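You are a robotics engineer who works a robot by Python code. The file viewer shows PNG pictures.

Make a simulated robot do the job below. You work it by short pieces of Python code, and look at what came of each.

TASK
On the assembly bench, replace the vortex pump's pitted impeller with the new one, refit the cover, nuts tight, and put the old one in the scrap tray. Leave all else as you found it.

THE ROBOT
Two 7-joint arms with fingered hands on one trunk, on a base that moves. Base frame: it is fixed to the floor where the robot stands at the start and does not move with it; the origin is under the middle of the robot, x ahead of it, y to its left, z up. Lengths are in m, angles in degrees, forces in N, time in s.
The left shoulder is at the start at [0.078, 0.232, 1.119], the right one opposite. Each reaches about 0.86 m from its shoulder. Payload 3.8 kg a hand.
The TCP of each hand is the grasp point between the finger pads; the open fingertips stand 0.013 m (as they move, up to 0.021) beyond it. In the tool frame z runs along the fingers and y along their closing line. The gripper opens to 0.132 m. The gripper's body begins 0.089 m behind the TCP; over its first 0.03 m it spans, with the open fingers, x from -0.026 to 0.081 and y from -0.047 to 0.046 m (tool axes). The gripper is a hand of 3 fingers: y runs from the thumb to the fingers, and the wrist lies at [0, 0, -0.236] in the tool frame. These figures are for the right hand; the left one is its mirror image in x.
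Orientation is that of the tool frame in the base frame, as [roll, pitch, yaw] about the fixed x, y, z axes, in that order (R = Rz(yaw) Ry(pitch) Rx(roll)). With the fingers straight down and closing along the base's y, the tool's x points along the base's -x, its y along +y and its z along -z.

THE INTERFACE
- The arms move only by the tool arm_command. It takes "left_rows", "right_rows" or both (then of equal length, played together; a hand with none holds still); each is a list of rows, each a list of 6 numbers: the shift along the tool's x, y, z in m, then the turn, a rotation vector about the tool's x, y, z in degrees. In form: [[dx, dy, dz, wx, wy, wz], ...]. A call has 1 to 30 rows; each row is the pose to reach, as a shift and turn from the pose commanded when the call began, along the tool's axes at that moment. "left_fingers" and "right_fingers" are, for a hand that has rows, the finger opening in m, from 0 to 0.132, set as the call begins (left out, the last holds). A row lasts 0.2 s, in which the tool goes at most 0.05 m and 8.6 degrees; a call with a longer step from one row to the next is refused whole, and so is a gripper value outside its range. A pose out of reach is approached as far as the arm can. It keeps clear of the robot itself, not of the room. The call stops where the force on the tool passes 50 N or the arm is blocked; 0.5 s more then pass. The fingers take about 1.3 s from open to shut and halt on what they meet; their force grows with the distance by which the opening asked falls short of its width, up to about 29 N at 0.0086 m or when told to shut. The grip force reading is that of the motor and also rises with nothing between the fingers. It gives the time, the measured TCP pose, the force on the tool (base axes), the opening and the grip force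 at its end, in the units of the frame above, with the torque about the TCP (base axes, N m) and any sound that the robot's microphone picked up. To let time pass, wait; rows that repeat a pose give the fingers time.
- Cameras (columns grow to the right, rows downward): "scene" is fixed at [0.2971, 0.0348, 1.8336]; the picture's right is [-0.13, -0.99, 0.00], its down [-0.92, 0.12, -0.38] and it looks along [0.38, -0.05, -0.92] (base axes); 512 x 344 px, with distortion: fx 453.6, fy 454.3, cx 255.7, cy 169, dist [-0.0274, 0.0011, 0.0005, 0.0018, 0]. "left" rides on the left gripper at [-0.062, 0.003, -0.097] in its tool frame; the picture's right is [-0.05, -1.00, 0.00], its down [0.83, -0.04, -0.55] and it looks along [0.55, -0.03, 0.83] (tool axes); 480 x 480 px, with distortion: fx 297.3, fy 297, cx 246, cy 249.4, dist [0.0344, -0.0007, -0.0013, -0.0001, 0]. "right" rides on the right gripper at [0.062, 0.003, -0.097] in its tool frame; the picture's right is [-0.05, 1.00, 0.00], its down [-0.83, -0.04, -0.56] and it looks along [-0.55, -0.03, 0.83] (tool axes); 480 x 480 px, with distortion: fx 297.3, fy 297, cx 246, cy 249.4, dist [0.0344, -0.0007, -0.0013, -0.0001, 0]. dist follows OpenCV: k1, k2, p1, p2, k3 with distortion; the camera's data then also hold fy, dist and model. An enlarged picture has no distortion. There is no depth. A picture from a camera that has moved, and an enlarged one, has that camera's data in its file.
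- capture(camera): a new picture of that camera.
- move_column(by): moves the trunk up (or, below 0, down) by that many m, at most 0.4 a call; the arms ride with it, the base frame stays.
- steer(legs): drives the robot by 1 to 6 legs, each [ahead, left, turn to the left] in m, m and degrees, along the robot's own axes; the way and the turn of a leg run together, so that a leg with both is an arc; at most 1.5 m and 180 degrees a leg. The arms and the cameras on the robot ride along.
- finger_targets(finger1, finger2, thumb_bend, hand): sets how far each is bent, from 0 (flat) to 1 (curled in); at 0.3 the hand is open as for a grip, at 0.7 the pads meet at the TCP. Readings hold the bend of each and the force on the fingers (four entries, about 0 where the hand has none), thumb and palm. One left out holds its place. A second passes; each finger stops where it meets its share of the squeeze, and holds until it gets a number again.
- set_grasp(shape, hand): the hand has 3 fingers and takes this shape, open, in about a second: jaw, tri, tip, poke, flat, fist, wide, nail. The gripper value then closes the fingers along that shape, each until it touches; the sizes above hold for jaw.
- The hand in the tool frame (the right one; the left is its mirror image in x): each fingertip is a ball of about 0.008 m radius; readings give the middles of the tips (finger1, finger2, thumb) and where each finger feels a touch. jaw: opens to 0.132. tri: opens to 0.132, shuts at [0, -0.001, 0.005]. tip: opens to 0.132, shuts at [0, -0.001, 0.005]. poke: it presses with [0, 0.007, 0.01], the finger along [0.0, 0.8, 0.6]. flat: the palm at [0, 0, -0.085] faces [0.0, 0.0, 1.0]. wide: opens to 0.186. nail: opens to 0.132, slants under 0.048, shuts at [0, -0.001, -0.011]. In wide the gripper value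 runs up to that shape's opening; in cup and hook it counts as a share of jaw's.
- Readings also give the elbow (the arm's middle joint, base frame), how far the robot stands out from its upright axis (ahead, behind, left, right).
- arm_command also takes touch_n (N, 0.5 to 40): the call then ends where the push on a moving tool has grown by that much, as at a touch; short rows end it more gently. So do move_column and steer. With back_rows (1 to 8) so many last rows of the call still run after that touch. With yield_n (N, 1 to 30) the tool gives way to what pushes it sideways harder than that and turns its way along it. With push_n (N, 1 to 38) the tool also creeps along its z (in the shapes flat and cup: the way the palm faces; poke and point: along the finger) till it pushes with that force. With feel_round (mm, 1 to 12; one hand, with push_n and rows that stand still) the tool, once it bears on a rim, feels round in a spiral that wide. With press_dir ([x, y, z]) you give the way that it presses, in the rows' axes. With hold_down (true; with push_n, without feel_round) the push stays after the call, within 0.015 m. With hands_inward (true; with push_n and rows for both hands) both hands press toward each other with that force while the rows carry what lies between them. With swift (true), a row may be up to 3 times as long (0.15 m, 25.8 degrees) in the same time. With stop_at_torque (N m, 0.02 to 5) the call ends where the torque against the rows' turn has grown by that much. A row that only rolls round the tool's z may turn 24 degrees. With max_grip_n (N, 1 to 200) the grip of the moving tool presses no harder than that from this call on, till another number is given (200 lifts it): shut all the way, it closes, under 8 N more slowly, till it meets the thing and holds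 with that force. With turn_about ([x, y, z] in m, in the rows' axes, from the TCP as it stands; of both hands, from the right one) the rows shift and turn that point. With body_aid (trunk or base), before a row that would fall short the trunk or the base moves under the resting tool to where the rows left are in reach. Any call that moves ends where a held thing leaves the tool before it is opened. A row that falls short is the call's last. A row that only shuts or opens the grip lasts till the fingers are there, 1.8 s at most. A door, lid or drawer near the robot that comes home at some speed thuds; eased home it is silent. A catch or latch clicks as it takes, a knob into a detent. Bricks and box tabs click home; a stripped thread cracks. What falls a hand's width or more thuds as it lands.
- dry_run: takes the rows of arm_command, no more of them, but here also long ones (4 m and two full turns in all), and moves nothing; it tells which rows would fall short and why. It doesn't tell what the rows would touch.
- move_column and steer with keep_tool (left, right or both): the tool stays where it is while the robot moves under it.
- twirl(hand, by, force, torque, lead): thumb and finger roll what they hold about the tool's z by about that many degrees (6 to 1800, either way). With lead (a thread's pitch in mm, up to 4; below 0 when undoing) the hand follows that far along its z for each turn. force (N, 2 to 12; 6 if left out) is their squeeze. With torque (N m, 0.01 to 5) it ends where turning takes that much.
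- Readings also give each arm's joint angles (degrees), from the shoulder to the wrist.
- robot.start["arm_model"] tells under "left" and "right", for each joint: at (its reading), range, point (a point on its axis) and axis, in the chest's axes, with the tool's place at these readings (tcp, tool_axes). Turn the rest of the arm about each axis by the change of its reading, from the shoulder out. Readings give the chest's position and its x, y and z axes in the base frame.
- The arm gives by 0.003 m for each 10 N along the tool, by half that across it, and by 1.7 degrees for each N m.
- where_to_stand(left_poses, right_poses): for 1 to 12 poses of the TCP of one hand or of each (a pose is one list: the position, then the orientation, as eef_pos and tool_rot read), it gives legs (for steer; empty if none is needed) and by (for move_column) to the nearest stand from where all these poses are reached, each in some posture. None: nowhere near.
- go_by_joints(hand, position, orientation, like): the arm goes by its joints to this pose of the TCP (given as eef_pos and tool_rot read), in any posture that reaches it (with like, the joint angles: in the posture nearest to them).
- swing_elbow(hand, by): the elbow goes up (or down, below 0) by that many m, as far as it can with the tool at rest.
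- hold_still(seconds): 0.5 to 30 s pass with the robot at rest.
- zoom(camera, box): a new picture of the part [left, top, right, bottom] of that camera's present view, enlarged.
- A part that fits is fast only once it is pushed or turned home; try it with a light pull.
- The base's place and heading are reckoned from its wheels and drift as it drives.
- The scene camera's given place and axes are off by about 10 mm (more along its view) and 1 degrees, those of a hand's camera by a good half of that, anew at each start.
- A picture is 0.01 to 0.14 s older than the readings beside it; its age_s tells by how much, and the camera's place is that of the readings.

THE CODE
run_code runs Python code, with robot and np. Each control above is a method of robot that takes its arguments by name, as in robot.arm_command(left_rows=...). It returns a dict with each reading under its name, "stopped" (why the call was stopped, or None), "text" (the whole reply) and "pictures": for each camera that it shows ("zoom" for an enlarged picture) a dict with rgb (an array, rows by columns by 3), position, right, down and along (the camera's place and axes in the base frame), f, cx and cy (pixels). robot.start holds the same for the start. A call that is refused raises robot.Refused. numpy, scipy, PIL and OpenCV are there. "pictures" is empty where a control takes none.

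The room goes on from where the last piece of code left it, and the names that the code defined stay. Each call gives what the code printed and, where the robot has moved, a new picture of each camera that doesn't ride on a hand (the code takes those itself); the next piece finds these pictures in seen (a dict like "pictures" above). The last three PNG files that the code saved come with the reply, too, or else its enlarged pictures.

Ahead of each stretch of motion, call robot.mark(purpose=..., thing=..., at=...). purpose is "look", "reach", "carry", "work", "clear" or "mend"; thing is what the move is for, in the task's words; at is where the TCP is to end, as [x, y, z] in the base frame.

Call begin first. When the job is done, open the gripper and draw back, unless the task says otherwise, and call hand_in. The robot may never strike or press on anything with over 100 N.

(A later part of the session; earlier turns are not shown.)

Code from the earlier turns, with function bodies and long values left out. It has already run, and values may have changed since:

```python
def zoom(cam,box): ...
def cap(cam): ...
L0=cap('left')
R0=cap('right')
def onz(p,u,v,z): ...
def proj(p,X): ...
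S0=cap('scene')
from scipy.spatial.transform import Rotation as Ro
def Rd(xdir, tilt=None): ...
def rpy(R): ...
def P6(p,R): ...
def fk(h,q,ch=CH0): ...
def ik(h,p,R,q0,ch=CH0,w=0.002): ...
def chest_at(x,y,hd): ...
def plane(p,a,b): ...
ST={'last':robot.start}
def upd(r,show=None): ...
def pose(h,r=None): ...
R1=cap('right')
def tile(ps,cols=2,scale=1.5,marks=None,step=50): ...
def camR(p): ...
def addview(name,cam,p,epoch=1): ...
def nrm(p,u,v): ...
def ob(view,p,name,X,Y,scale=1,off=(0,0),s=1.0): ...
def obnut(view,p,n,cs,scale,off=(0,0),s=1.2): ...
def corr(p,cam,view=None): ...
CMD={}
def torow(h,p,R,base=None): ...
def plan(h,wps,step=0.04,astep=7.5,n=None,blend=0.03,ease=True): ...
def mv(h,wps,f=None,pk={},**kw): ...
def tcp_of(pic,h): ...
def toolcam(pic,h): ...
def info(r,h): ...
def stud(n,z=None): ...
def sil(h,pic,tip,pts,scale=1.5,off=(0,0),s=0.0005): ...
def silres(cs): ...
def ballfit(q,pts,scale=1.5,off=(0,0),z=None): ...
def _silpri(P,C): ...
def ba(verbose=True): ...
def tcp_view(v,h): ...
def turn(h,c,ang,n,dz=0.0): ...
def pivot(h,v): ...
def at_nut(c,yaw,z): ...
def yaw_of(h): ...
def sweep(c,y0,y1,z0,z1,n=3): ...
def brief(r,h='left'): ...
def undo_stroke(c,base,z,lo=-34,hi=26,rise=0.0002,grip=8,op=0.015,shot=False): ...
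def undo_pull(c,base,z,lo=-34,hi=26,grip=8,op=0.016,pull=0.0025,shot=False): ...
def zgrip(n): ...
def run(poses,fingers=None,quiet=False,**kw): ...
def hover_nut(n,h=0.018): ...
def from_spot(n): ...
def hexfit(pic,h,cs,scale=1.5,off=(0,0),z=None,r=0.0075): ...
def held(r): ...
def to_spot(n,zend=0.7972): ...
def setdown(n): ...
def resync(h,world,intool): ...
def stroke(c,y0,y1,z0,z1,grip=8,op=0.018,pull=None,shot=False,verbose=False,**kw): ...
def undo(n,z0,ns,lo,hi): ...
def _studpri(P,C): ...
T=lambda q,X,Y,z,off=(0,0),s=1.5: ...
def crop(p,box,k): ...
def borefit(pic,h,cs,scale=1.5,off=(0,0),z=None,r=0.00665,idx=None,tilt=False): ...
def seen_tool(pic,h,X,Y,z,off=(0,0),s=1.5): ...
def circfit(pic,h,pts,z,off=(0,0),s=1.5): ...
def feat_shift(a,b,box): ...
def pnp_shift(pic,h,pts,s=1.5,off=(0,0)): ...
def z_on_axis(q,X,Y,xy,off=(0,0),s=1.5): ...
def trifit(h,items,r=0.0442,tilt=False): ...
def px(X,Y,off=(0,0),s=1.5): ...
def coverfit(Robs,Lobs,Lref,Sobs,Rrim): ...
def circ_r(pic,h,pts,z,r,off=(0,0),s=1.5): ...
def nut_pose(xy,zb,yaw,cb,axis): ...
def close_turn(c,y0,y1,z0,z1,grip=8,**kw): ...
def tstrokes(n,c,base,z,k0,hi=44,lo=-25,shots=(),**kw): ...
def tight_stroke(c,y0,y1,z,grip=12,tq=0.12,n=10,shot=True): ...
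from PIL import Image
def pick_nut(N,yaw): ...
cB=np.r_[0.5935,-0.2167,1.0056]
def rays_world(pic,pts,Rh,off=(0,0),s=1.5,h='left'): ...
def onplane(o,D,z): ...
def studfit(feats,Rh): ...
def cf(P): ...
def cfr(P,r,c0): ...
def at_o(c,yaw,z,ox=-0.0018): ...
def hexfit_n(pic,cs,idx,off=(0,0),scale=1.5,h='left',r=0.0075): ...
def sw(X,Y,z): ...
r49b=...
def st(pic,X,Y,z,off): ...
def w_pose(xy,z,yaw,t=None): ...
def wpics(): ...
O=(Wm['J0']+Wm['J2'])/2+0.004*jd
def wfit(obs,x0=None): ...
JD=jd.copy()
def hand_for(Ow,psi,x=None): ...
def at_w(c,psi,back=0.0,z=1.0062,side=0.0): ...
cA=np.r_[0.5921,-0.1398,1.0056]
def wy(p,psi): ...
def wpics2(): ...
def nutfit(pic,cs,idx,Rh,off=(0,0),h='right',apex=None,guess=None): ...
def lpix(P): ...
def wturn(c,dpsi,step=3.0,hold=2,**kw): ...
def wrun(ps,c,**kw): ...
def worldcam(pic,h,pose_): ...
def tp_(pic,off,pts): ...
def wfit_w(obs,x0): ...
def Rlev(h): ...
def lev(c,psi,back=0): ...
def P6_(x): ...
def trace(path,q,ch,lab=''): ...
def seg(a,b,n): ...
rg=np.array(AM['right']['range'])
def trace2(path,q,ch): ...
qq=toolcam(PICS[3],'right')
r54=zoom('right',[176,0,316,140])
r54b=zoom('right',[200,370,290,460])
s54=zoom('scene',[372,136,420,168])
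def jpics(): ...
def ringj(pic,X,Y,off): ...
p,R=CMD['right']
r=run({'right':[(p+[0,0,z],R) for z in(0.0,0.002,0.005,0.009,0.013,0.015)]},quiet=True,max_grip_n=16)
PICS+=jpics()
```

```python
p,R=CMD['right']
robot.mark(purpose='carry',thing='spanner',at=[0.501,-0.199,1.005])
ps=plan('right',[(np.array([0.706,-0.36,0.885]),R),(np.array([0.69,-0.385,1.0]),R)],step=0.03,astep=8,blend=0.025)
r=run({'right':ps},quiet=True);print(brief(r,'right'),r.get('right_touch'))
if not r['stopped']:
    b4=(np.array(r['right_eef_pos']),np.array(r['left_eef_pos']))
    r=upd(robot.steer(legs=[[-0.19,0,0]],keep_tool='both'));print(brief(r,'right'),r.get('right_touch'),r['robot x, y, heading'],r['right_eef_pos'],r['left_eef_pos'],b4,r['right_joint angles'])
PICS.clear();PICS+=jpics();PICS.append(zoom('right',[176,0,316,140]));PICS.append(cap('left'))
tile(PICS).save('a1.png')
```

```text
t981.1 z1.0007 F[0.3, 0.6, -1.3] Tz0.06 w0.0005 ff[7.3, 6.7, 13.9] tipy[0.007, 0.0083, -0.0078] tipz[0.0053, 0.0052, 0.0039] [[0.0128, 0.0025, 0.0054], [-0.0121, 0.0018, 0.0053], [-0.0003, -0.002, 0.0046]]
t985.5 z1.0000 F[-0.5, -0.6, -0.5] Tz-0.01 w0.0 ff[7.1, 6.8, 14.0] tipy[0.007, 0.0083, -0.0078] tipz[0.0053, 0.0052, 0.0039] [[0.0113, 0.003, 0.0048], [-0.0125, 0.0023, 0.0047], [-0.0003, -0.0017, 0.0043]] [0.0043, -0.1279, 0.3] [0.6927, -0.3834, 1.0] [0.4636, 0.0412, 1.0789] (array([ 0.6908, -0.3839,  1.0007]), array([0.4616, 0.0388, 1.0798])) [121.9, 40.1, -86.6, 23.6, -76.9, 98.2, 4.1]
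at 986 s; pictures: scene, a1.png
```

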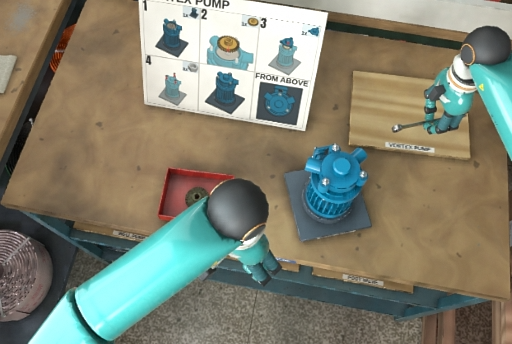

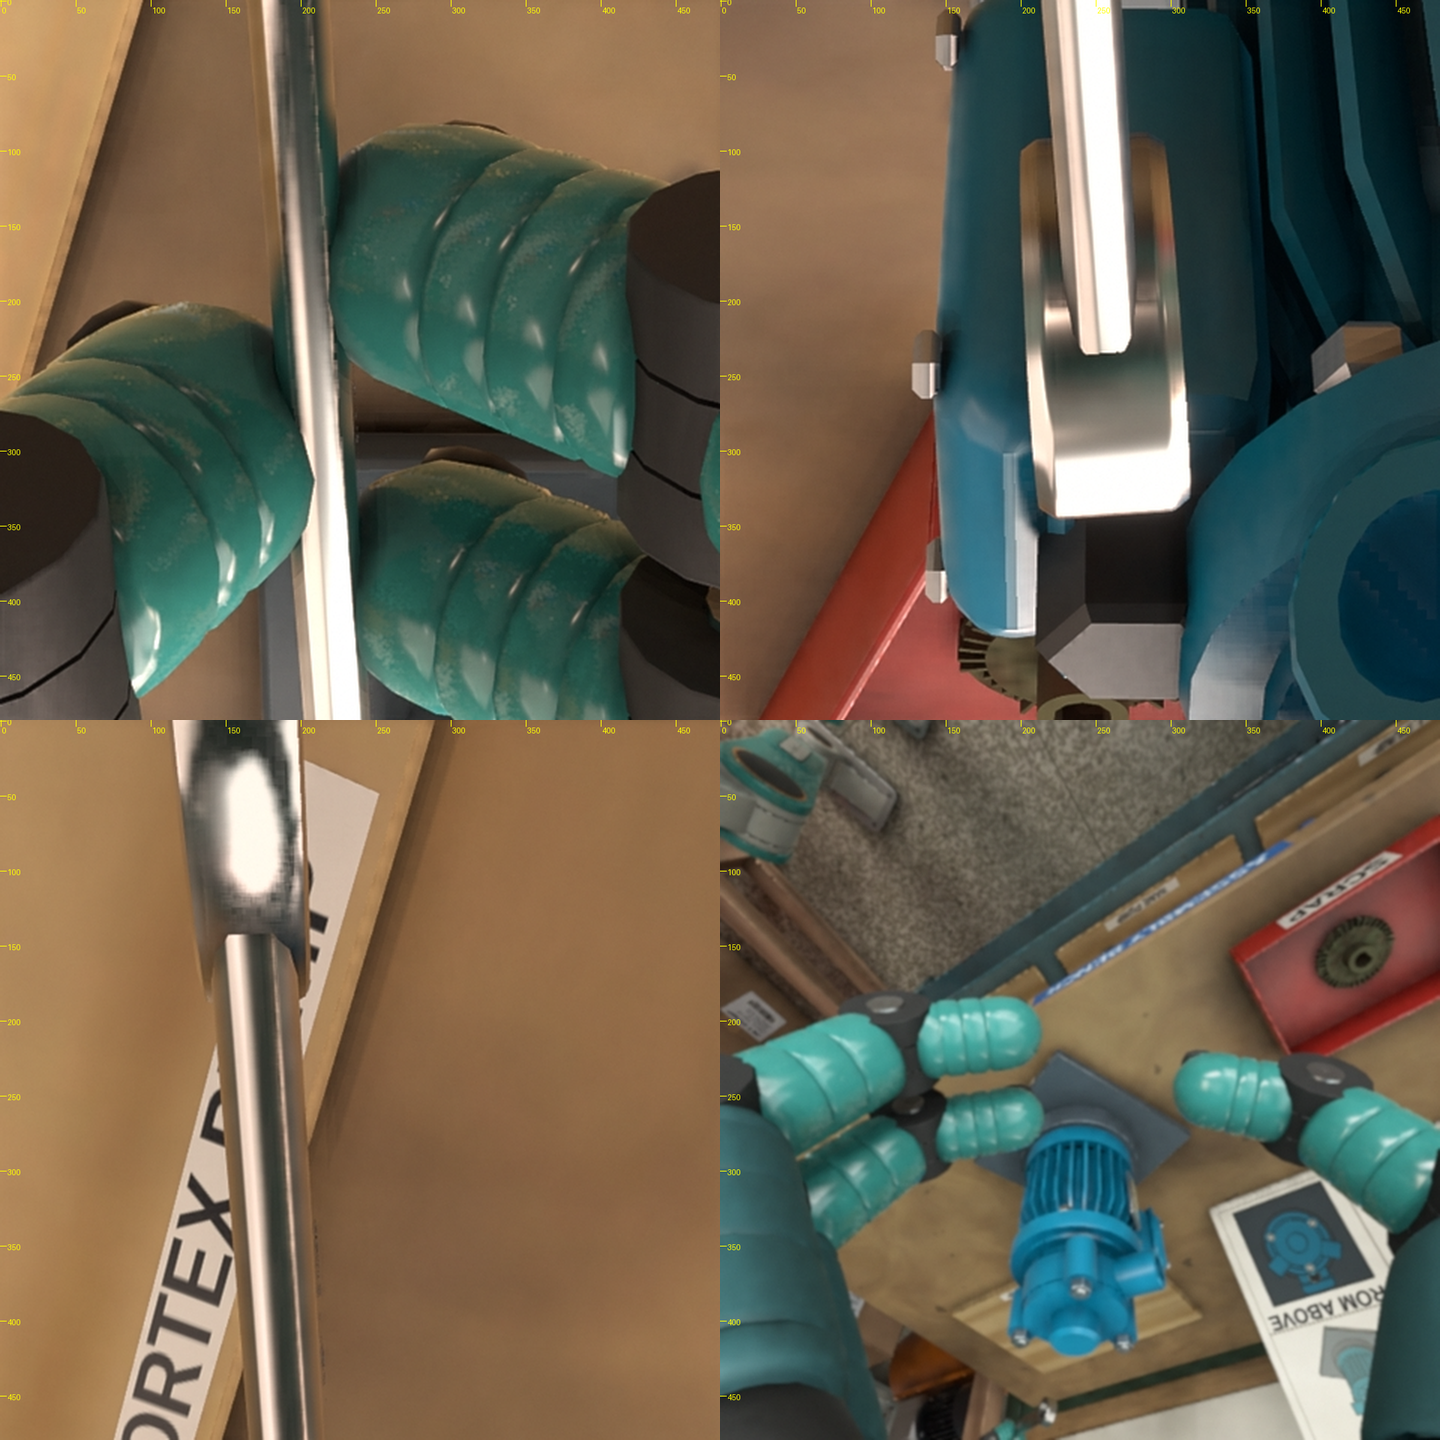

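```python
print(ringj(PICS[1],1103,352,(720,0)))
hj=st(r49b,476,1068,0.0065,(0,720))-O;print('head junction model',hj)
qq=toolcam(PICS[2],'right')
for z in(-0.002,0.0,0.002): print(z,np.round(onz(qq,250/1.5-.5,(935-720)/1.5-.5,z)*1e3,1))
qq=toolcam(PICS[0],'right');print('mid',np.round(onz(qq,308/1.5-.5,300/1.5-.5,-0.001)*1e3,1),np.round(onz(qq,288/1.5-.5,20/1.5-.5,-0.001)*1e3,1))
```

```text
[-70.   -0.4  -5.8]
head junction model [0.0131 0.0075 0.0025]
-0.002 [61.3  0.1 -2. ]
0.0 [61.3 -0.   0. ]
0.002 [61.4 -0.1  2. ]
mid [12.5 -0.1 -1. ] [28.5 -0.1 -1. ]
at 986 s; pictures: none, as the robot has not moved
```

```python
def mkW(inpl=3.5,roll=1.7,yaw=0.0):
    R0=np.c_[[-1,0,0],[0,0,-1],[0,-1,0]].astype(float)
    return Ro.from_rotvec(np.radians([roll,0,0])).as_matrix()@Ro.from_rotvec(np.radians([0,0,yaw])).as_matrix()@Ro.from_rotvec(np.radians([0,-inpl,0])).as_matrix()@R0
RW2=mkW();OM=np.array([0.0744,-0.0001,0.0091]);print(RW2@[1,0,0],RW2@[0,0,-1])
def Rup(psi): return Ro.from_euler('z',psi,degrees=True).as_matrix()
def hand2(Ow,psi):
    R=Rup(psi)@RW2.T;return (np.array(Ow,float)-R@OM,R)
def at_w2(c,psi,back=0.0,z=1.003,side=0.0):
    Q=Rup(psi);return hand2(np.r_[c[:2],z]-Q@(JD*back)+Q@(np.array([-JD[1],JD[0],0])*side),psi)
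print(CMD['right'][0],ST['last']['right_eef_pos'],rpy(CMD['right'][1]),ST['last']['right_tool_rot'])
CMD['right']=(np.array([0.6927,-0.3834,1.0]),Ro.from_euler('xyz',ST['last']['right_tool_rot'],degrees=True).as_matrix())
psiB=277.4+16.1-120
goal=at_w2(cB,psiB,0.026,1.008)
mid=hand2([0.585,-0.325,1.02],psiB)
ps=plan('right',[mid,hand2([0.562,-0.245,1.016],psiB),goal],step=0.03,astep=7,blend=0.015);print(len(ps),goal[0])
sub=ps[1::2]+[goal,at_w2(cB,psiB)]+[at_w2(cB,psiB-d) for d in(15,30,47)]+[at_w2(cB,psiB-42,0.022,1.02),at_w2(cA,160,0.03,1.02),at_w2(cA,185.3,0.024),at_w2(cA,185.3)]+[at_w2(cA,185.3-d) for d in(15,30,47)]+[at_w2(cA,143,0.022)]
print(len(sub),robot.dry_run(right_rows=[torow('right',*x) for x in sub])['text'][:600])
for P,R in ps[::3]+[goal]: print(np.round(P,3),'jaw',np.round(P+R@OM,3),'ring',np.round(P+R@[-0.088,0,0],3),'cam',np.round(P+R@[0.081,0,-0.09],3),'wrist',np.round(P+R@[0,0,-0.236],3))
```

```text
[-0.9981  0.0018 -0.061 ] [0.     0.9996 0.0297]
[ 0.69  -0.385  1.   ] [0.6927, -0.3834, 1.0] [180.    0.  -84.3] [-179.8, 0.5, -84.1]
21 [ 0.4947 -0.2027  1.0082]
23 every row is in reach
right fingertips at the last pose, as now bent (base frame): [[0.528, -0.086, 0.994], [0.51, -0.07, 0.993], [0.518, -0.078, 1.01]]
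[ 0.687 -0.381  1.001] jaw [ 0.697 -0.455  0.989] ring [ 0.675 -0.294  1.004] cam [ 0.694 -0.466  1.087] wrist [ 0.678 -0.392  1.236]
[ 0.652 -0.37   1.004] jaw [ 0.68  -0.436  0.982] ring [ 0.622 -0.289  1.021] cam [ 0.66  -0.469  1.073] wrist [ 0.598 -0.434  1.225]
[ 0.618 -0.358  1.008] jaw [ 0.663 -0.412  0.982] ring [ 0.568 -0.289  1.031] cam [ 0.632 -0.468  1.058] wrist [ 0.535 -0.479  1.193]
[ 0.583 -0.346  1.012] jaw [ 0.643 -0.384  0.988] ring [ 0.517 -0.293  1.035] cam [ 0.61  -0.46   1.042] wrist [ 0.492 -0.517  1.146]
[ 0.549 -0.334  1.016] jaw [ 0.619 -0.356  1.   ] ring [ 0.469 -0.299  1.031] cam [ 0.592 -0.446  1.03 ] wrist [ 0.47  -0.544  1.09 ]
[ 0.514 -0.322  1.02 ] jaw [ 0.589 -0.328  1.018] ring [ 0.428 -0.305  1.022] cam [ 0.576 -0.426  1.023] wrist [ 0.468 -0.553  1.033]
[ 0.489 -0.246  1.016] jaw [ 0.564 -0.249  1.016] ring [ 0.403 -0.23   1.016] cam [ 0.554 -0.348  1.019] wrist [ 0.448 -0.478  1.023]
[ 0.495 -0.203  1.008] jaw [ 0.57  -0.207  1.008] ring [ 0.408 -0.187  1.008] cam [ 0.559 -0.305  1.011] wrist [ 0.454 -0.435  1.015]
at 986 s; pictures: scene
```

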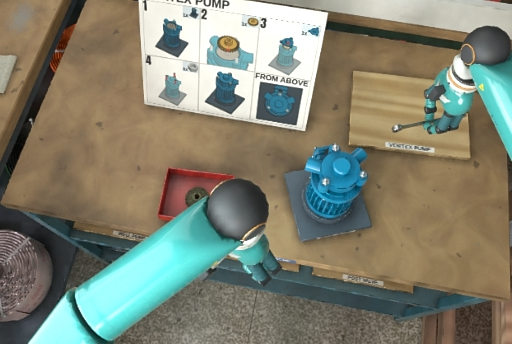

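```python
goal=at_w2(cB,psiB,0.029,1.011)
ps=plan('right',[mid,hand2([0.559,-0.245,1.017],psiB),goal],step=0.03,astep=7,blend=0.015)
robot.mark(purpose='carry',thing='spanner',at=[float(x) for x in goal[0]])
r=run({'right':ps});print(brief(r,'right'),r.get('right_touch'),r['right_joint angles'],goal[0],rpy(goal[1]))
def bpics(): return [zoom('scene',[322,170,370,202]),zoom('left',[140,345,240,445]),zoom('right',[150,0,330,180])]
PICS.clear();PICS+=bpics()
tile(PICS).save('a1.png')
```

```text
t 989.0 stop stopped in row 16 (right hand): the arm was blocked (forearm on something outside); the commanded pose is now the measured one | p [ 0.5369 -0.3312  1.0189] rot [-103.0, 6.9, -19.4] F [-0.1, 0.1, -1.8] T [-0.01, -0.02, 0.01] w 0.0 g 15.8
['the right forearm leant on something, up to 18 N', 'stops so far: 1']
t989.0 z1.0189 F[-0.1, 0.1, -1.8] Tz0.01 w0.0 ff[7.6, 7.1, 14.0] tipy[0.007, 0.0083, -0.0078] tipz[0.0053, 0.0052, 0.0039] STOP stopped in row 16 (right hand): the arm was blocked (forearm on something outside); the commanded pose is now the measured one [[0.0125, 0.0021, 0.0049], [-0.012, 0.0018, 0.0051], [0.0, -0.0023, 0.0044]] [60.1, 91.1, -41.7, 103.3, -10.1, 42.3, -80.1] [ 0.4919 -0.2016  1.0112] [-91.7   0.  -10. ]
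at 989 s; pictures: scene, a1.png
```

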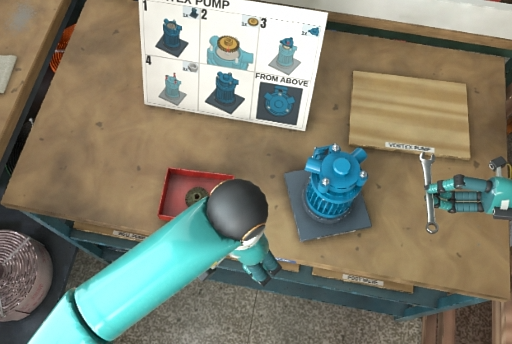

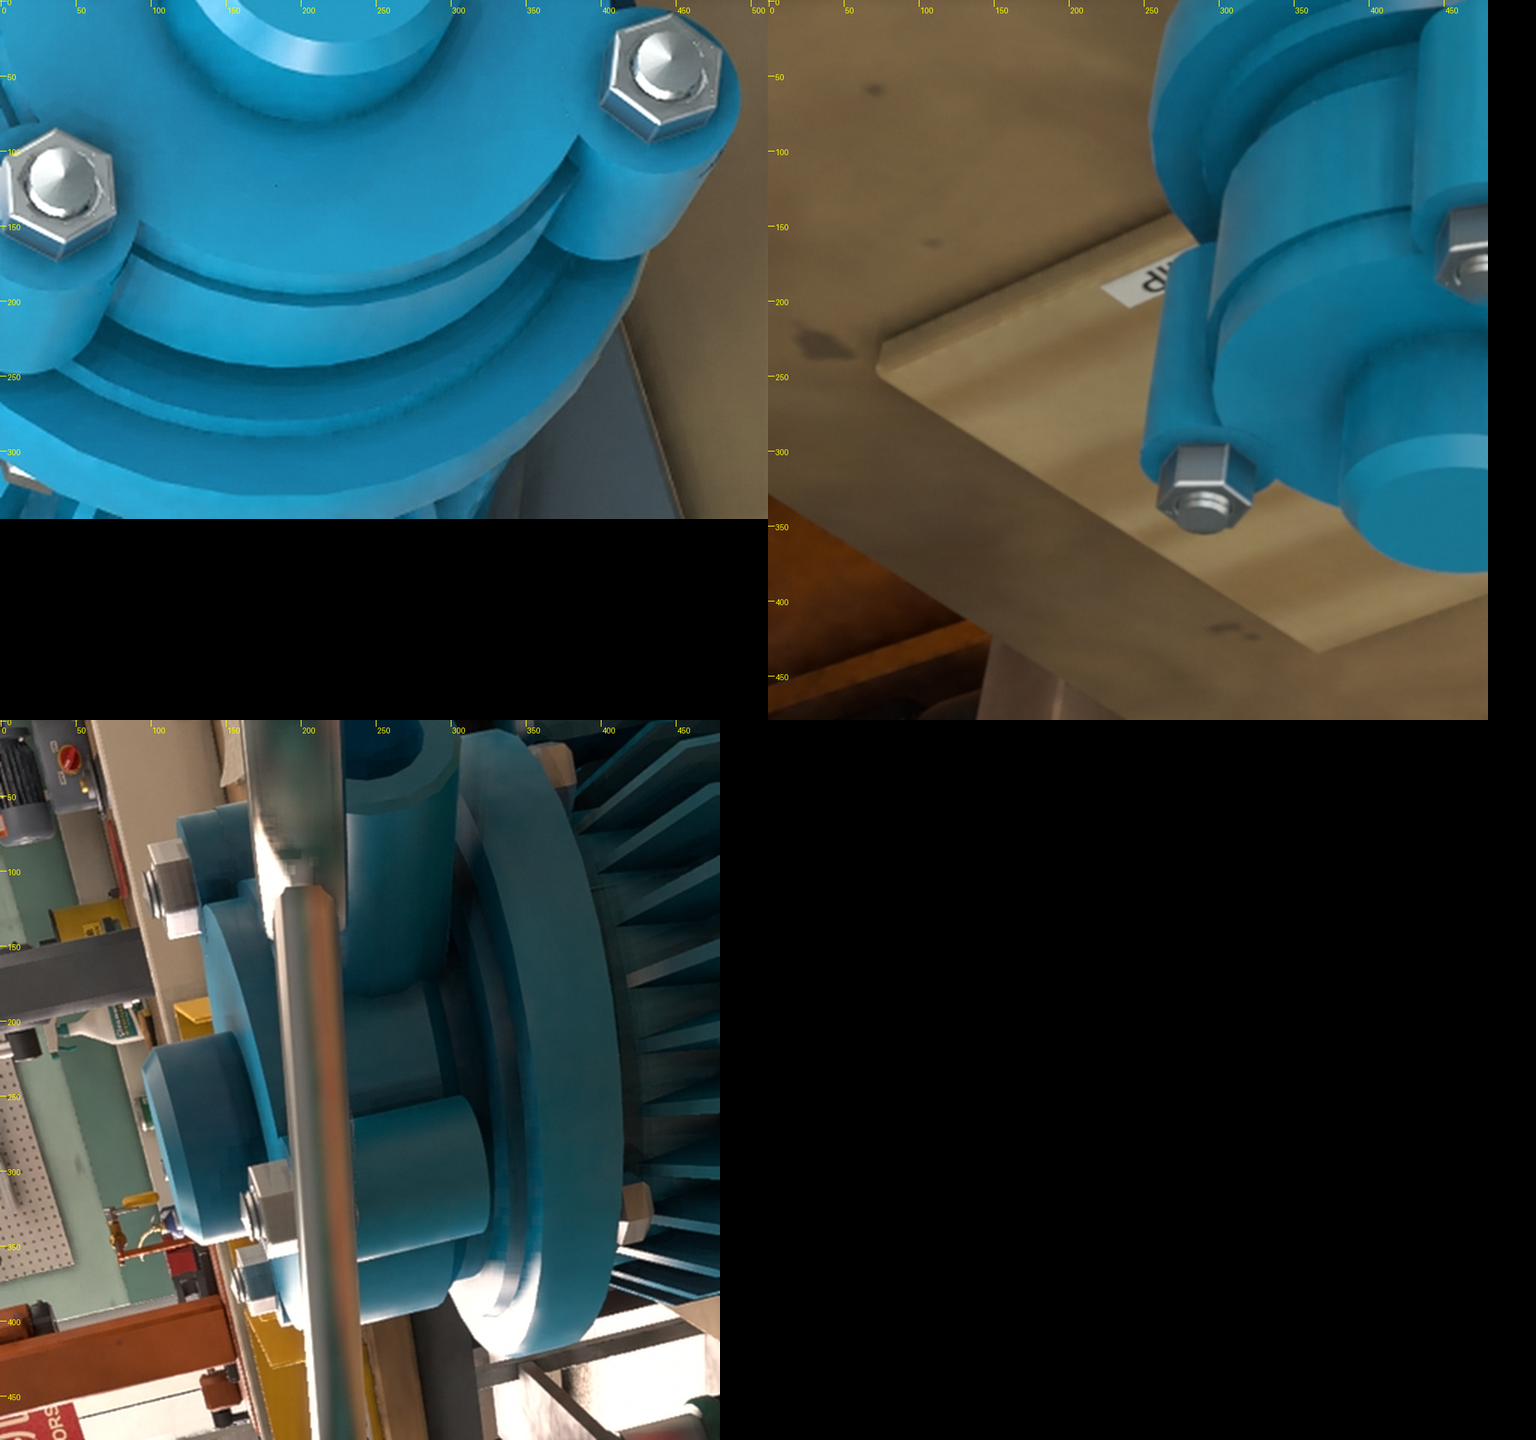

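```python
print(r['text'][-700:]);print(r['right_elbow'])
s55=zoom('scene',[392,254,512,344]);L55=cap('left');l55=zoom('left',[0,60,200,260]);R55=cap('right')
tile([s55,l55,L55,R55]).save('a1.png')
tile([S0,R0,L0,R1]).save('a2.png')
```

```text
.0125, 0.0021, 0.0049], [-0.012, 0.0018, 0.0051], [0.0, -0.0023, 0.0044]]
right_joint angles: [60.1, 91.1, -41.7, 103.3, -10.1, 42.3, -80.1]
right_elbow: [0.1936, -0.6702, 1.1134]
right joints allow a turn about the tool's z of: [280.0, -130.0]
the right forearm leant on something, up to 18 N
trunk travel left (down, up): [-0.405, 0.076]
robot x, y, heading: [0.0043, -0.1279, 0.3]
stands out: [0.577, 0.28, 0.488, 0.609]
chest position: [0.0375, -0.1283, 1.1071]
chest axes: [[0.9196, -0.0007, -0.3928], [0.0007, 1.0, -0.0002], [0.3928, -0.0001, 0.9196]]
stops so far: 1
stopped in row 16 (right hand): the arm was blocked (forearm on something outside); the commanded pose is now the measured one
[0.1936, -0.6702, 1.1134]
at 989 s; pictures: a1.png, a2.png
```

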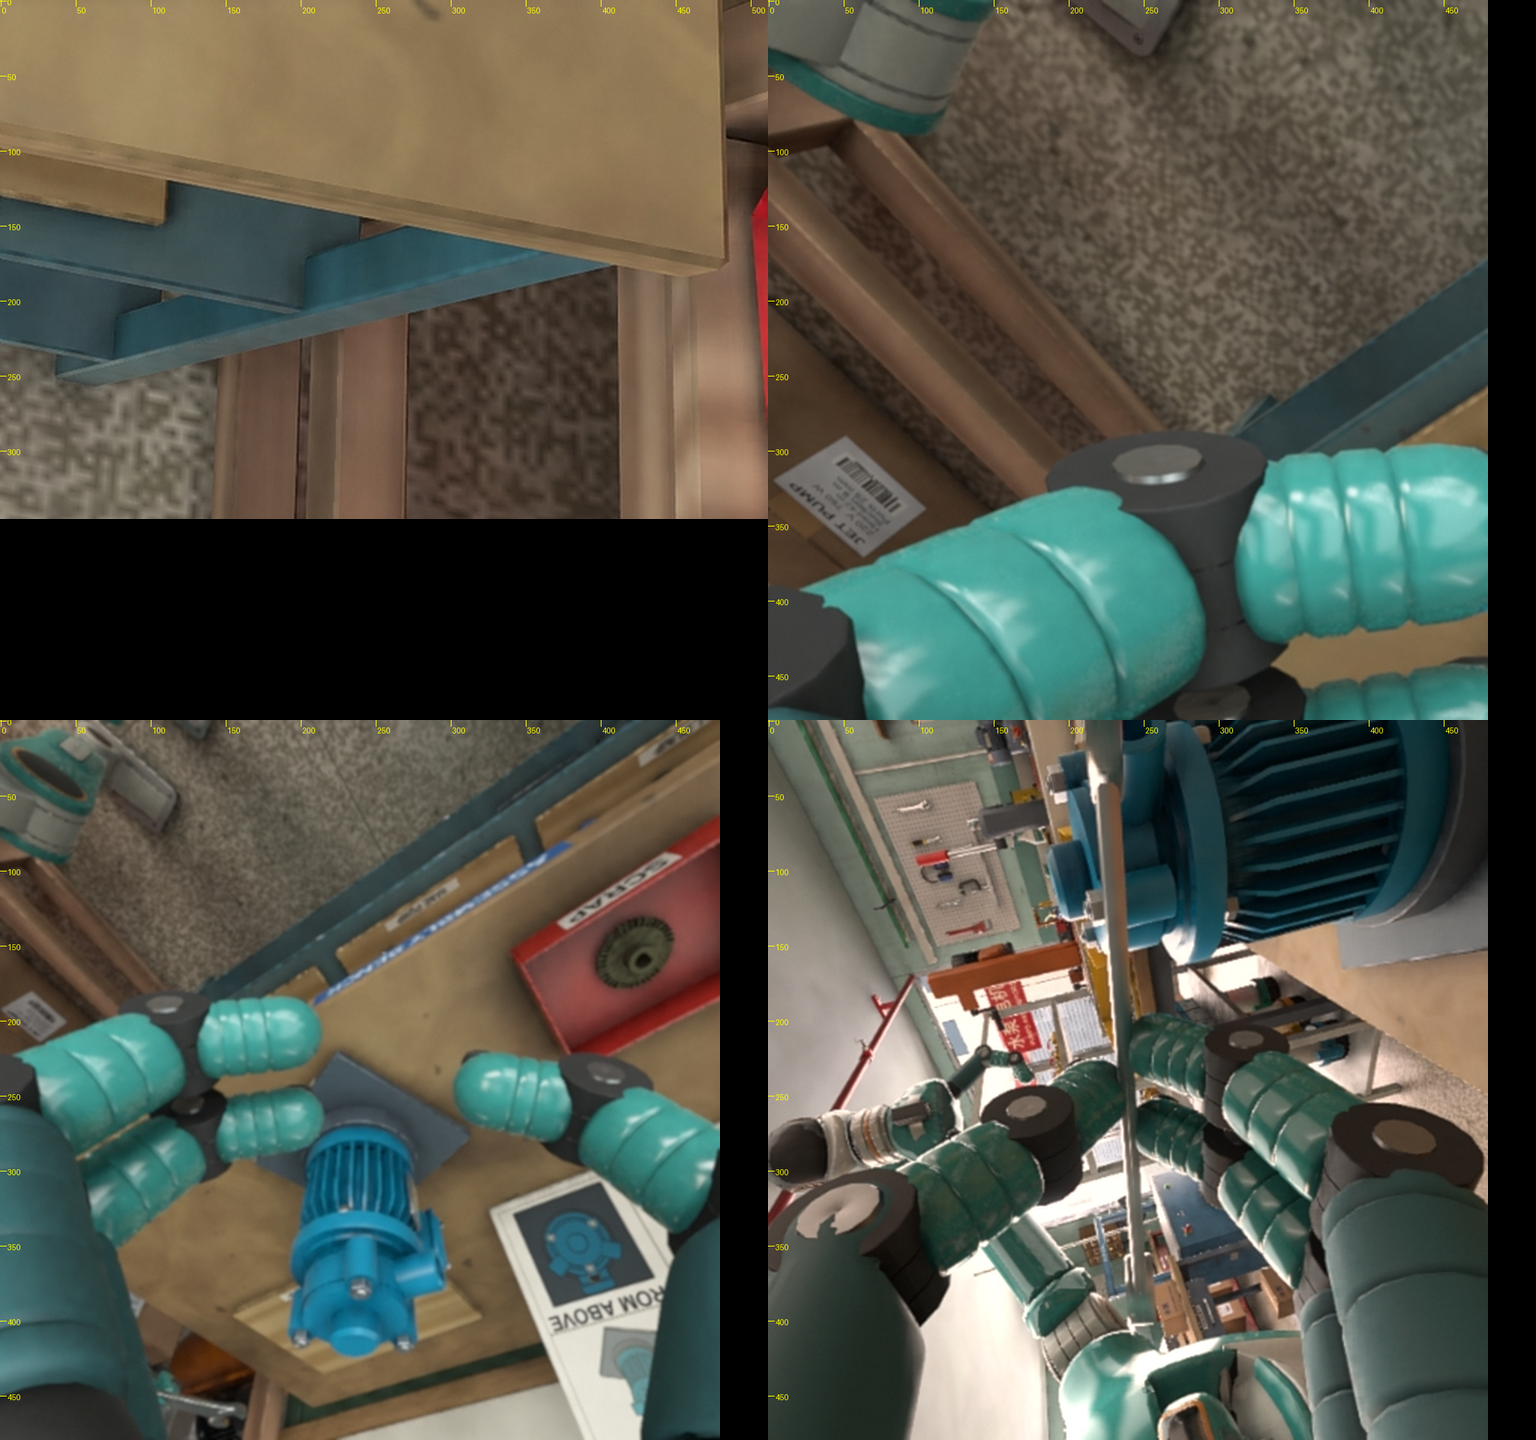

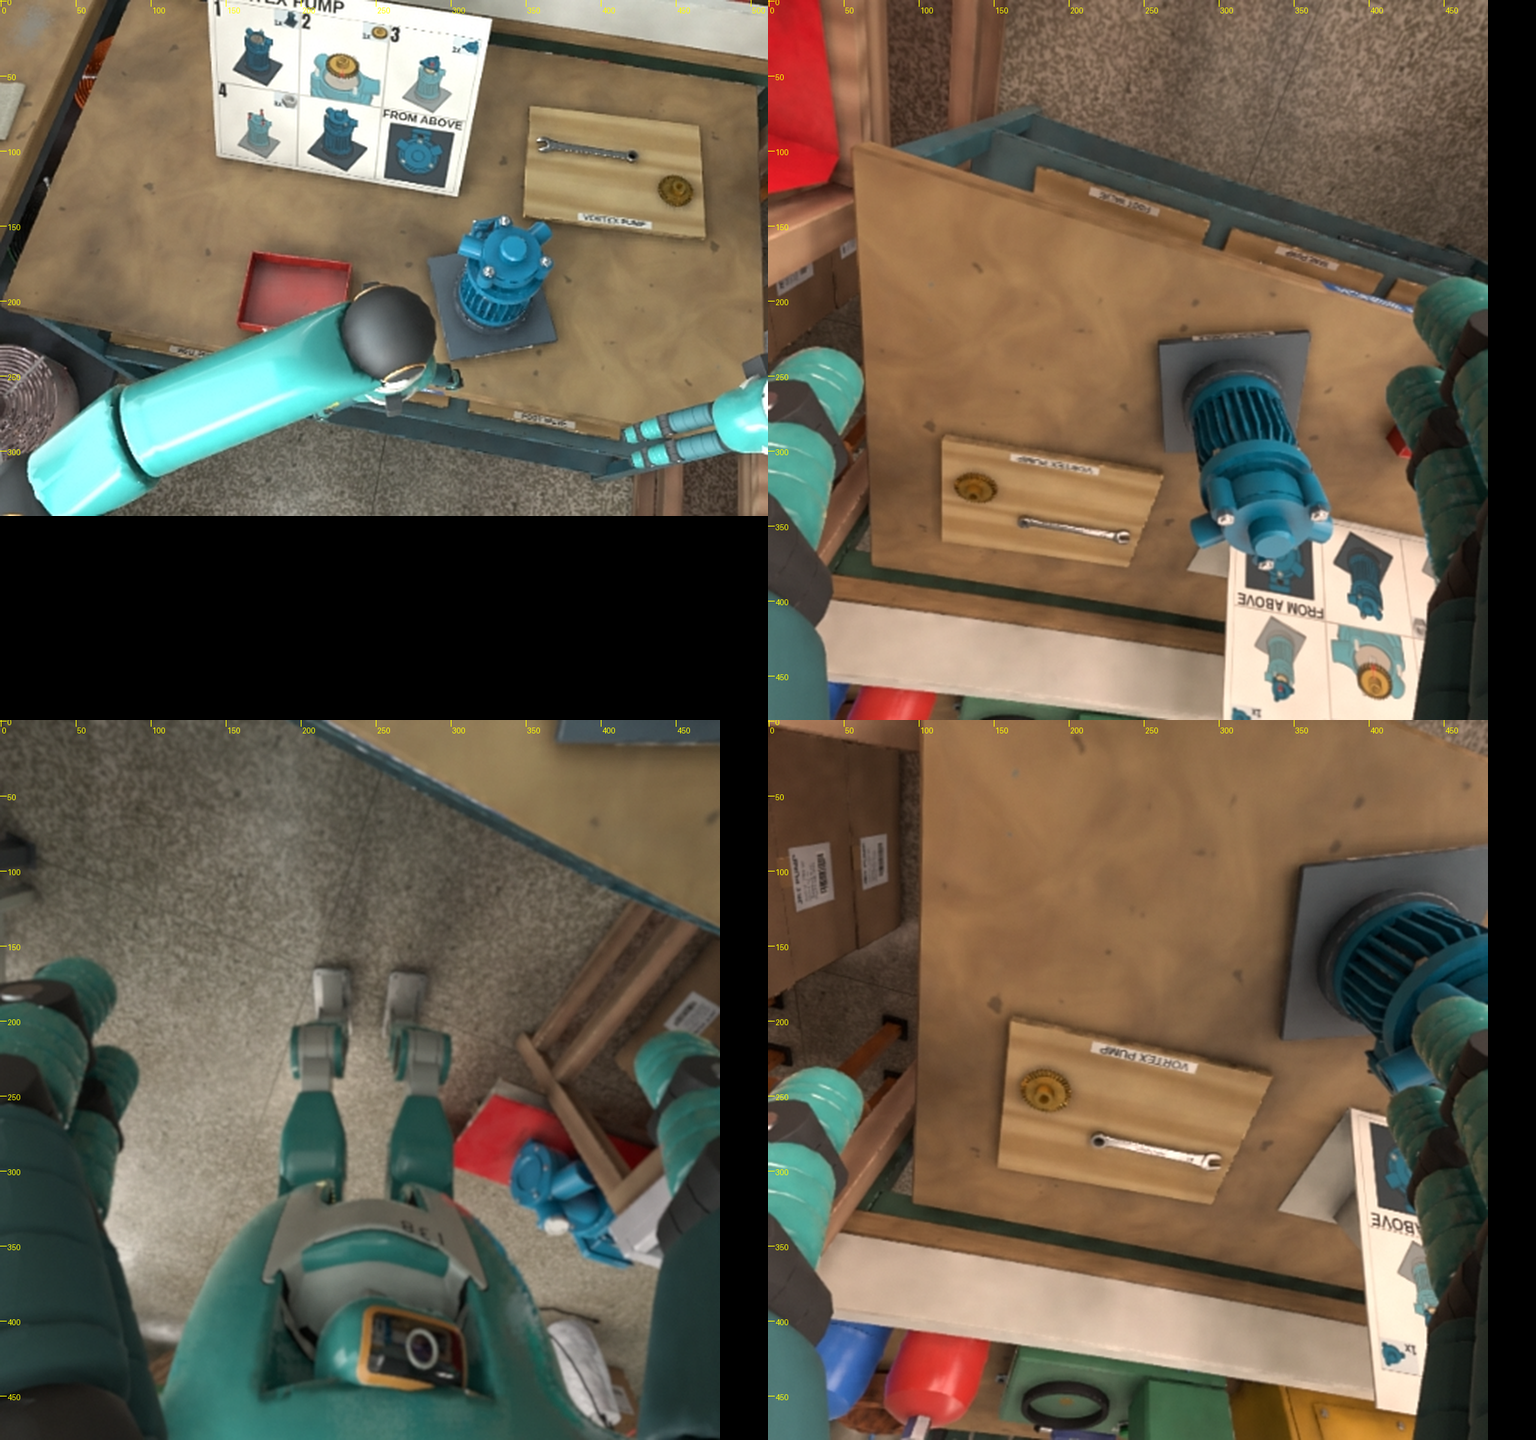

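```python
qs=corr(s55,'scene')
def f_(q,X,Y,z,off=(0,0)): return np.round(onz(q,(X-off[0])/1.5-.5,(Y-off[1])/1.5-.5,z),3)
print('bench corner',f_(qs,725,262,0.80))
for z in(0.05,0.15): print('floor rail',z,f_(qs,216,519,z),f_(qs,220,360,z))
for z in(0.6,0.7,0.8): print('upper rail',z,f_(qs,620,268,z),f_(qs,622,519,z))
qL=corr(L0,'left');qR=corr(R0,'right');print(L0['position'],R0['position'])
print('L0 post foot',f_(qL,527,1040,0.0,(0,720)),'rail',f_(qL,635,908,0.05,(0,720)))
for z in(0.6,0.8,1.0): print(' post top',z,f_(qL,622,1205,z,(0,720)))
for z in(0.05,0.15): print('R0 floor rail',z,f_(qR,1000,5,z,(768,0)),f_(qR,997,115,z,(768,0)))
for z in(0.6,0.7,0.8): print('R0 upper rail',z,f_(qR,872,5,z,(768,0)),f_(qR,885,140,z,(768,0)))
for z in(0.7,0.8,0.9,1.0): print('R0 post',z,f_(qR,855,190,z,(768,0)),f_(qR,770,232,z,(768,0)))
Image.fromarray(R0['rgb']).resize((960,960),Image.LANCZOS).save('a1.png');Image.fromarray(L0['rgb']).resize((960,960),Image.LANCZOS).save('a2.png')
```

```text
bench corner [ 0.327 -0.53   0.8  ]
floor rail 0.05 [ 0.243 -0.567  0.05 ] [ 0.337 -0.599  0.05 ]
floor rail 0.15 [ 0.246 -0.533  0.15 ] [ 0.335 -0.562  0.15 ]
upper rail 0.6 [ 0.337 -0.594  0.6  ] [ 0.233 -0.556  0.6  ]
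upper rail 0.7 [ 0.334 -0.541  0.7  ] [ 0.239 -0.507  0.7  ]
upper rail 0.8 [ 0.331 -0.489  0.8  ] [ 0.244 -0.458  0.8  ]
[0.5021 0.0215 1.1829] [ 0.2754 -0.2756  1.2569]
L0 post foot [-0.084 -0.467  0.   ] rail [ 0.295 -0.609  0.05 ]
 post top 0.6 [-0.122 -0.479  0.6  ]
 post top 0.8 [ 0.09  -0.306  0.8  ]
 post top 1.0 [ 0.301 -0.134  1.   ]
R0 floor rail 0.05 [ 0.161 -0.551  0.05 ] [ 0.349 -0.603  0.05 ]
R0 floor rail 0.15 [ 0.171 -0.528  0.15 ] [ 0.343 -0.576  0.15 ]
R0 upper rail 0.6 [ 0.21  -0.564  0.6  ] [ 0.338 -0.6    0.6  ]
R0 upper rail 0.7 [ 0.221 -0.519  0.7  ] [ 0.329 -0.55   0.7  ]
R0 upper rail 0.8 [ 0.231 -0.474  0.8  ] [ 0.319 -0.499  0.8  ]
R0 post 0.7 [ 0.377 -0.602  0.7  ] [ 0.42  -0.721  0.7  ]
R0 post 0.8 [ 0.359 -0.542  0.8  ] [ 0.394 -0.639  0.8  ]
R0 post 0.9 [ 0.34  -0.482  0.9  ] [ 0.368 -0.558  0.9  ]
R0 post 1.0 [ 0.322 -0.422  1.   ] [ 0.342 -0.476  1.   ]
at 989 s; pictures: a1.png, a2.png
```

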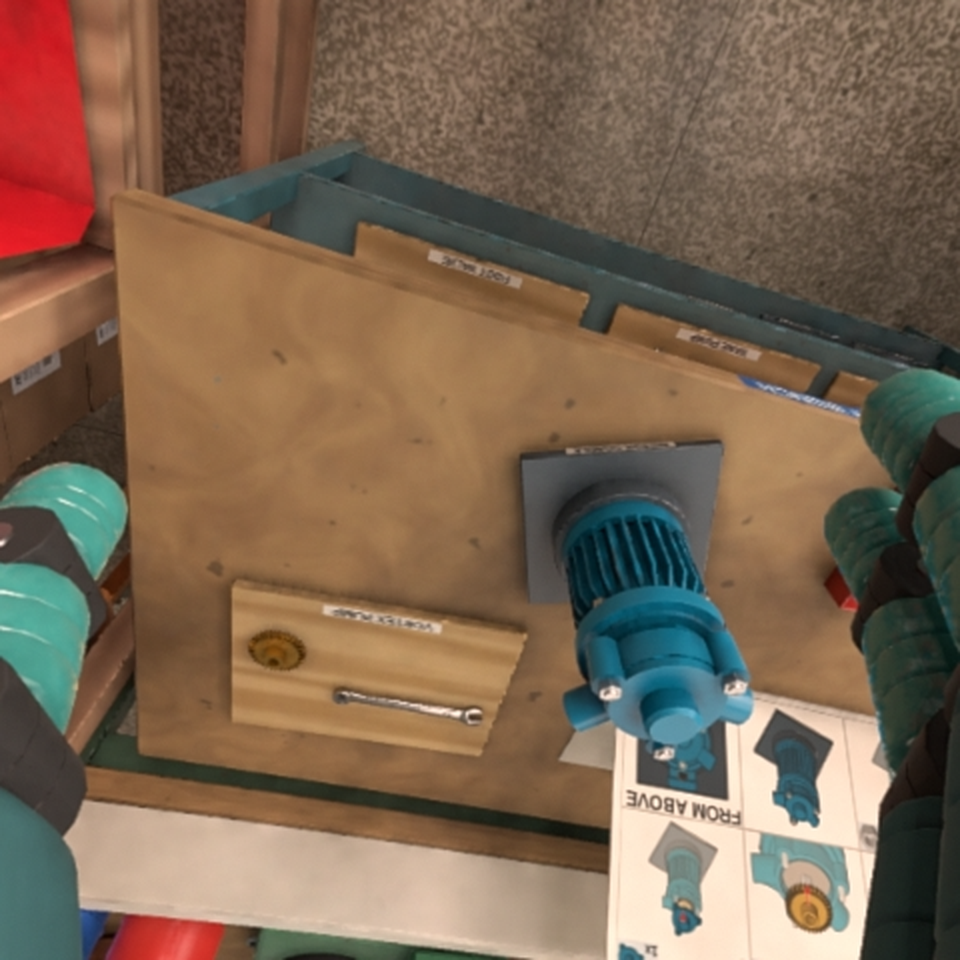

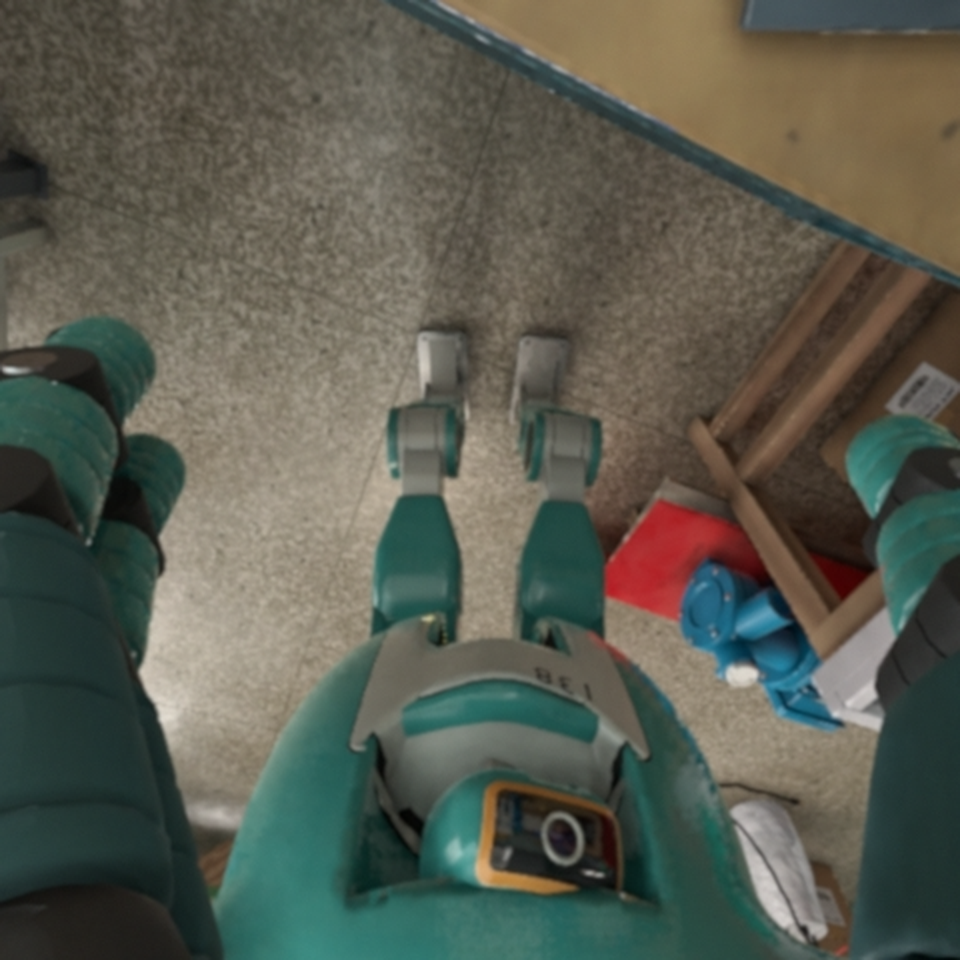

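```python
last=ST['last'];qn=np.array(last['right_joint angles']);ch3=(np.array(last['chest position']),np.array(last['chest axes']).T)
def rackd(P): return (P[1]+0.467)*np.cos(np.radians(17.5))+(P[0]+0.084)*np.sin(np.radians(17.5))
print('now elbow',rackd(np.array(last['right_elbow'])))
def trace3(path,q,ch):
    out=[]
    for P,R in path:
        q,e,er=ik('right',P,R,q,ch,w=0.003);out.append((q,e,fk('right',q,ch)[2]))
    Q=np.array([o[0] for o in out]);m=np.minimum(Q-rg[:,0],rg[:,1]-Q).min(0)
    return q,f"err {max(o[1] for o in out):.4f} margins {np.round(m)} end {np.round(q)} elbow {np.round(out[-1][2],2)} rack {min(rackd(o[2]) for o in out):.3f} at end {rackd(out[-1][2]):.3f}"
for sh in(0.14,0.20):
    print(sh);qq=qn
    for k in range(1,5): qq,t=trace3([CMD['right']],qq,(ch3[0]+[0,sh*k/4,0],ch3[1]))
    print(' shift',t);c4=(ch3[0]+[0,sh,0],ch3[1])
    qq,t=trace3(seg(CMD['right'],goal,8),qq,c4);print(' hover',t)
    qq,t=trace3([at_w2(cB,psiB-d) for d in range(0,49,6)],qq,c4);print(' B',t)
    qq,t=trace3(seg(at_w2(cB,psiB-42,0.022),at_w2(cA,185.3,0.024),6),qq,c4);print(' toA',t)
    qq,t=trace3([at_w2(cA,185.3-d) for d in range(0,49,6)],qq,c4);print(' A',t)
```

```text
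now elbow -0.1103193544496535
0.14
 shift err 0.0000 margins [117.  52. 108.  62. 161.  47.  83.] end [ 53.  95. -39.  82.  -3.  68. -89.] elbow [ 0.17 -0.54  1.12] rack 0.011 at end 0.011
 hover err 0.0000 margins [113.  52. 108.  42. 161.  49.  67.] end [  47.   89.  -35.  102.    3.   55. -105.] elbow [ 0.18 -0.54  1.09] rack 0.009 at end 0.014
 B err 0.0000 margins [ 94.  58. 109.  10. 151.  57.  52.] end [  32.   67.  -15.  134.    5.  -27. -120.] elbow [ 0.16 -0.51  0.96] rack -0.001 at end 0.031
 toA err 0.0000 margins [ 98.  62. 103.  15. 155.  54.  55.] end [ 61.  78. -44.  95.  -7.  61. -97.] elbow [ 0.23 -0.51  1.05] rack 0.009 at end 0.057
 A err 0.0000 margins [106.  66. 102.  12. 156.  50.  66.] end [  46.   72.  -33.  132.   -4.  -20. -106.] elbow [ 0.2  -0.51  1.  ] rack 0.029 at end 0.047
0.2
 shift err 0.0000 margins [115.  54. 107.  66. 160.  35.  82.] end [ 55.  93. -40.  68.  -4.  80. -90.] elbow [ 0.18 -0.47  1.11] rack 0.073 at end 0.073
 hover err 0.0000 margins [111.  53. 107.  51. 158.  37.  65.] end [  45.   92.  -36.   93.    6.   66. -107.] elbow [ 0.17 -0.48  1.1 ] rack 0.064 at end 0.064
 B err 0.0000 margins [ 83.  51. 109.  14. 132.  46.  36.] end [  19.   69.   -1.  130.   24.  -16. -136.] elbow [ 0.11 -0.46  0.97] rack 0.039 at end 0.061
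 toA err 0.0000 margins [ 86.  56. 107.  20. 138.  43.  43.] end [ 57.  81. -40.  88.  -5.  72. -99.] elbow [ 0.22 -0.46  1.06] rack 0.043 at end 0.100
 A err 0.0000 margins [ 98.  60. 105.  15. 156.  40.  58.] end [  32.   77.  -18.  129.    6.   -8. -114.] elbow [ 0.15 -0.47  1.01] rack 0.061 at end 0.069
at 989 s; pictures: none, as the robot has not moved
```

```python
robot.mark(purpose='mend',thing='spanner',at=[float(x) for x in CMD['right'][0]])
r=upd(robot.steer(legs=[[0,0.22,0]],keep_tool='both'));print(brief(r,'right'),r.get('right_touch'),r['robot x, y, heading'],r['right_eef_pos'],r['right_tool_rot'],r['left_eef_pos'],r['right_joint angles'],r['right_elbow'],rackd(np.array(r['right_elbow'])))
print([l for l in r['text'].split('\n') if 'leant' in l or 'stop' in l])
CMD['right']=pose('right',r)
ps=plan('right',[hand2([0.563,-0.26,1.018],psiB-2),goal],step=0.028,astep=7,blend=0.015)
sub=ps+[at_w2(cB,psiB)]+[at_w2(cB,psiB-d) for d in(15,30,47)]+[at_w2(cB,psiB-42,0.022,1.02),at_w2(cA,160,0.03,1.02),at_w2(cA,185.3,0.024),at_w2(cA,185.3)]+[at_w2(cA,185.3-d) for d in(15,30,47)]+[at_w2(cA,143,0.022)]
print(len(ps),robot.dry_run(right_rows=[torow('right',*x) for x in sub])['text'][:400])
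for P,R in ps: print(np.round(P,3),'jaw',np.round(P+R@OM,3),'wrist',np.round(P+R@[0,0,-0.236],3))
s56=zoom('scene',[400,140,490,245]);tile([s56,cap('left')]).save('a1.png')
```

```text
t994.2 z1.0187 F[-0.2, 0.4, 0.1] Tz-0.01 w0.0002 ff[7.9, 7.6, 14.8] tipy[0.0078, 0.0069, -0.0078] tipz[0.0046, 0.0037, 0.0039] [[0.0119, 0.0026, 0.0049], [-0.0105, 0.0019, 0.0039], [-0.0005, -0.0018, 0.0038]] [0.0076, 0.0922, -0.1] [0.5373, -0.3296, 1.0187] [-103.4, 6.9, -19.4] [0.4632, 0.0412, 1.0785] [55.2, 92.4, -39.5, 62.9, -5.4, 83.9, -89.2] [0.1851, -0.4515, 1.1061] 0.09570254338319743
['the right forearm leant on something, up to 7 N', 'stops so far: 1']
7 every row is in reach
right fingertips at the last pose, as now bent (base frame): [[0.529, -0.085, 0.995], [0.51, -0.07, 0.996], [0.52, -0.077, 1.01]]
[ 0.531 -0.32   1.019] jaw [ 0.604 -0.334  1.009] wrist [ 0.463 -0.54   1.067]
[ 0.518 -0.3    1.018] jaw [ 0.592 -0.312  1.012] wrist [ 0.455 -0.524  1.054]
[ 0.505 -0.279  1.018] jaw [ 0.579 -0.289  1.014] wrist [ 0.448 -0.507  1.041]
[ 0.493 -0.259  1.018] jaw [ 0.568 -0.266  1.017] wrist [ 0.442 -0.489  1.029]
[ 0.489 -0.237  1.016] jaw [ 0.564 -0.243  1.016] wrist [ 0.443 -0.468  1.023]
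[ 0.491 -0.213  1.013] jaw [ 0.566 -0.218  1.013] wrist [ 0.448 -0.445  1.02 ]
[ 0.492 -0.202  1.011] jaw [ 0.567 -0.206  1.011] wrist [ 0.451 -0.434  1.018]
at 994 s; pictures: scene, a1.png
```

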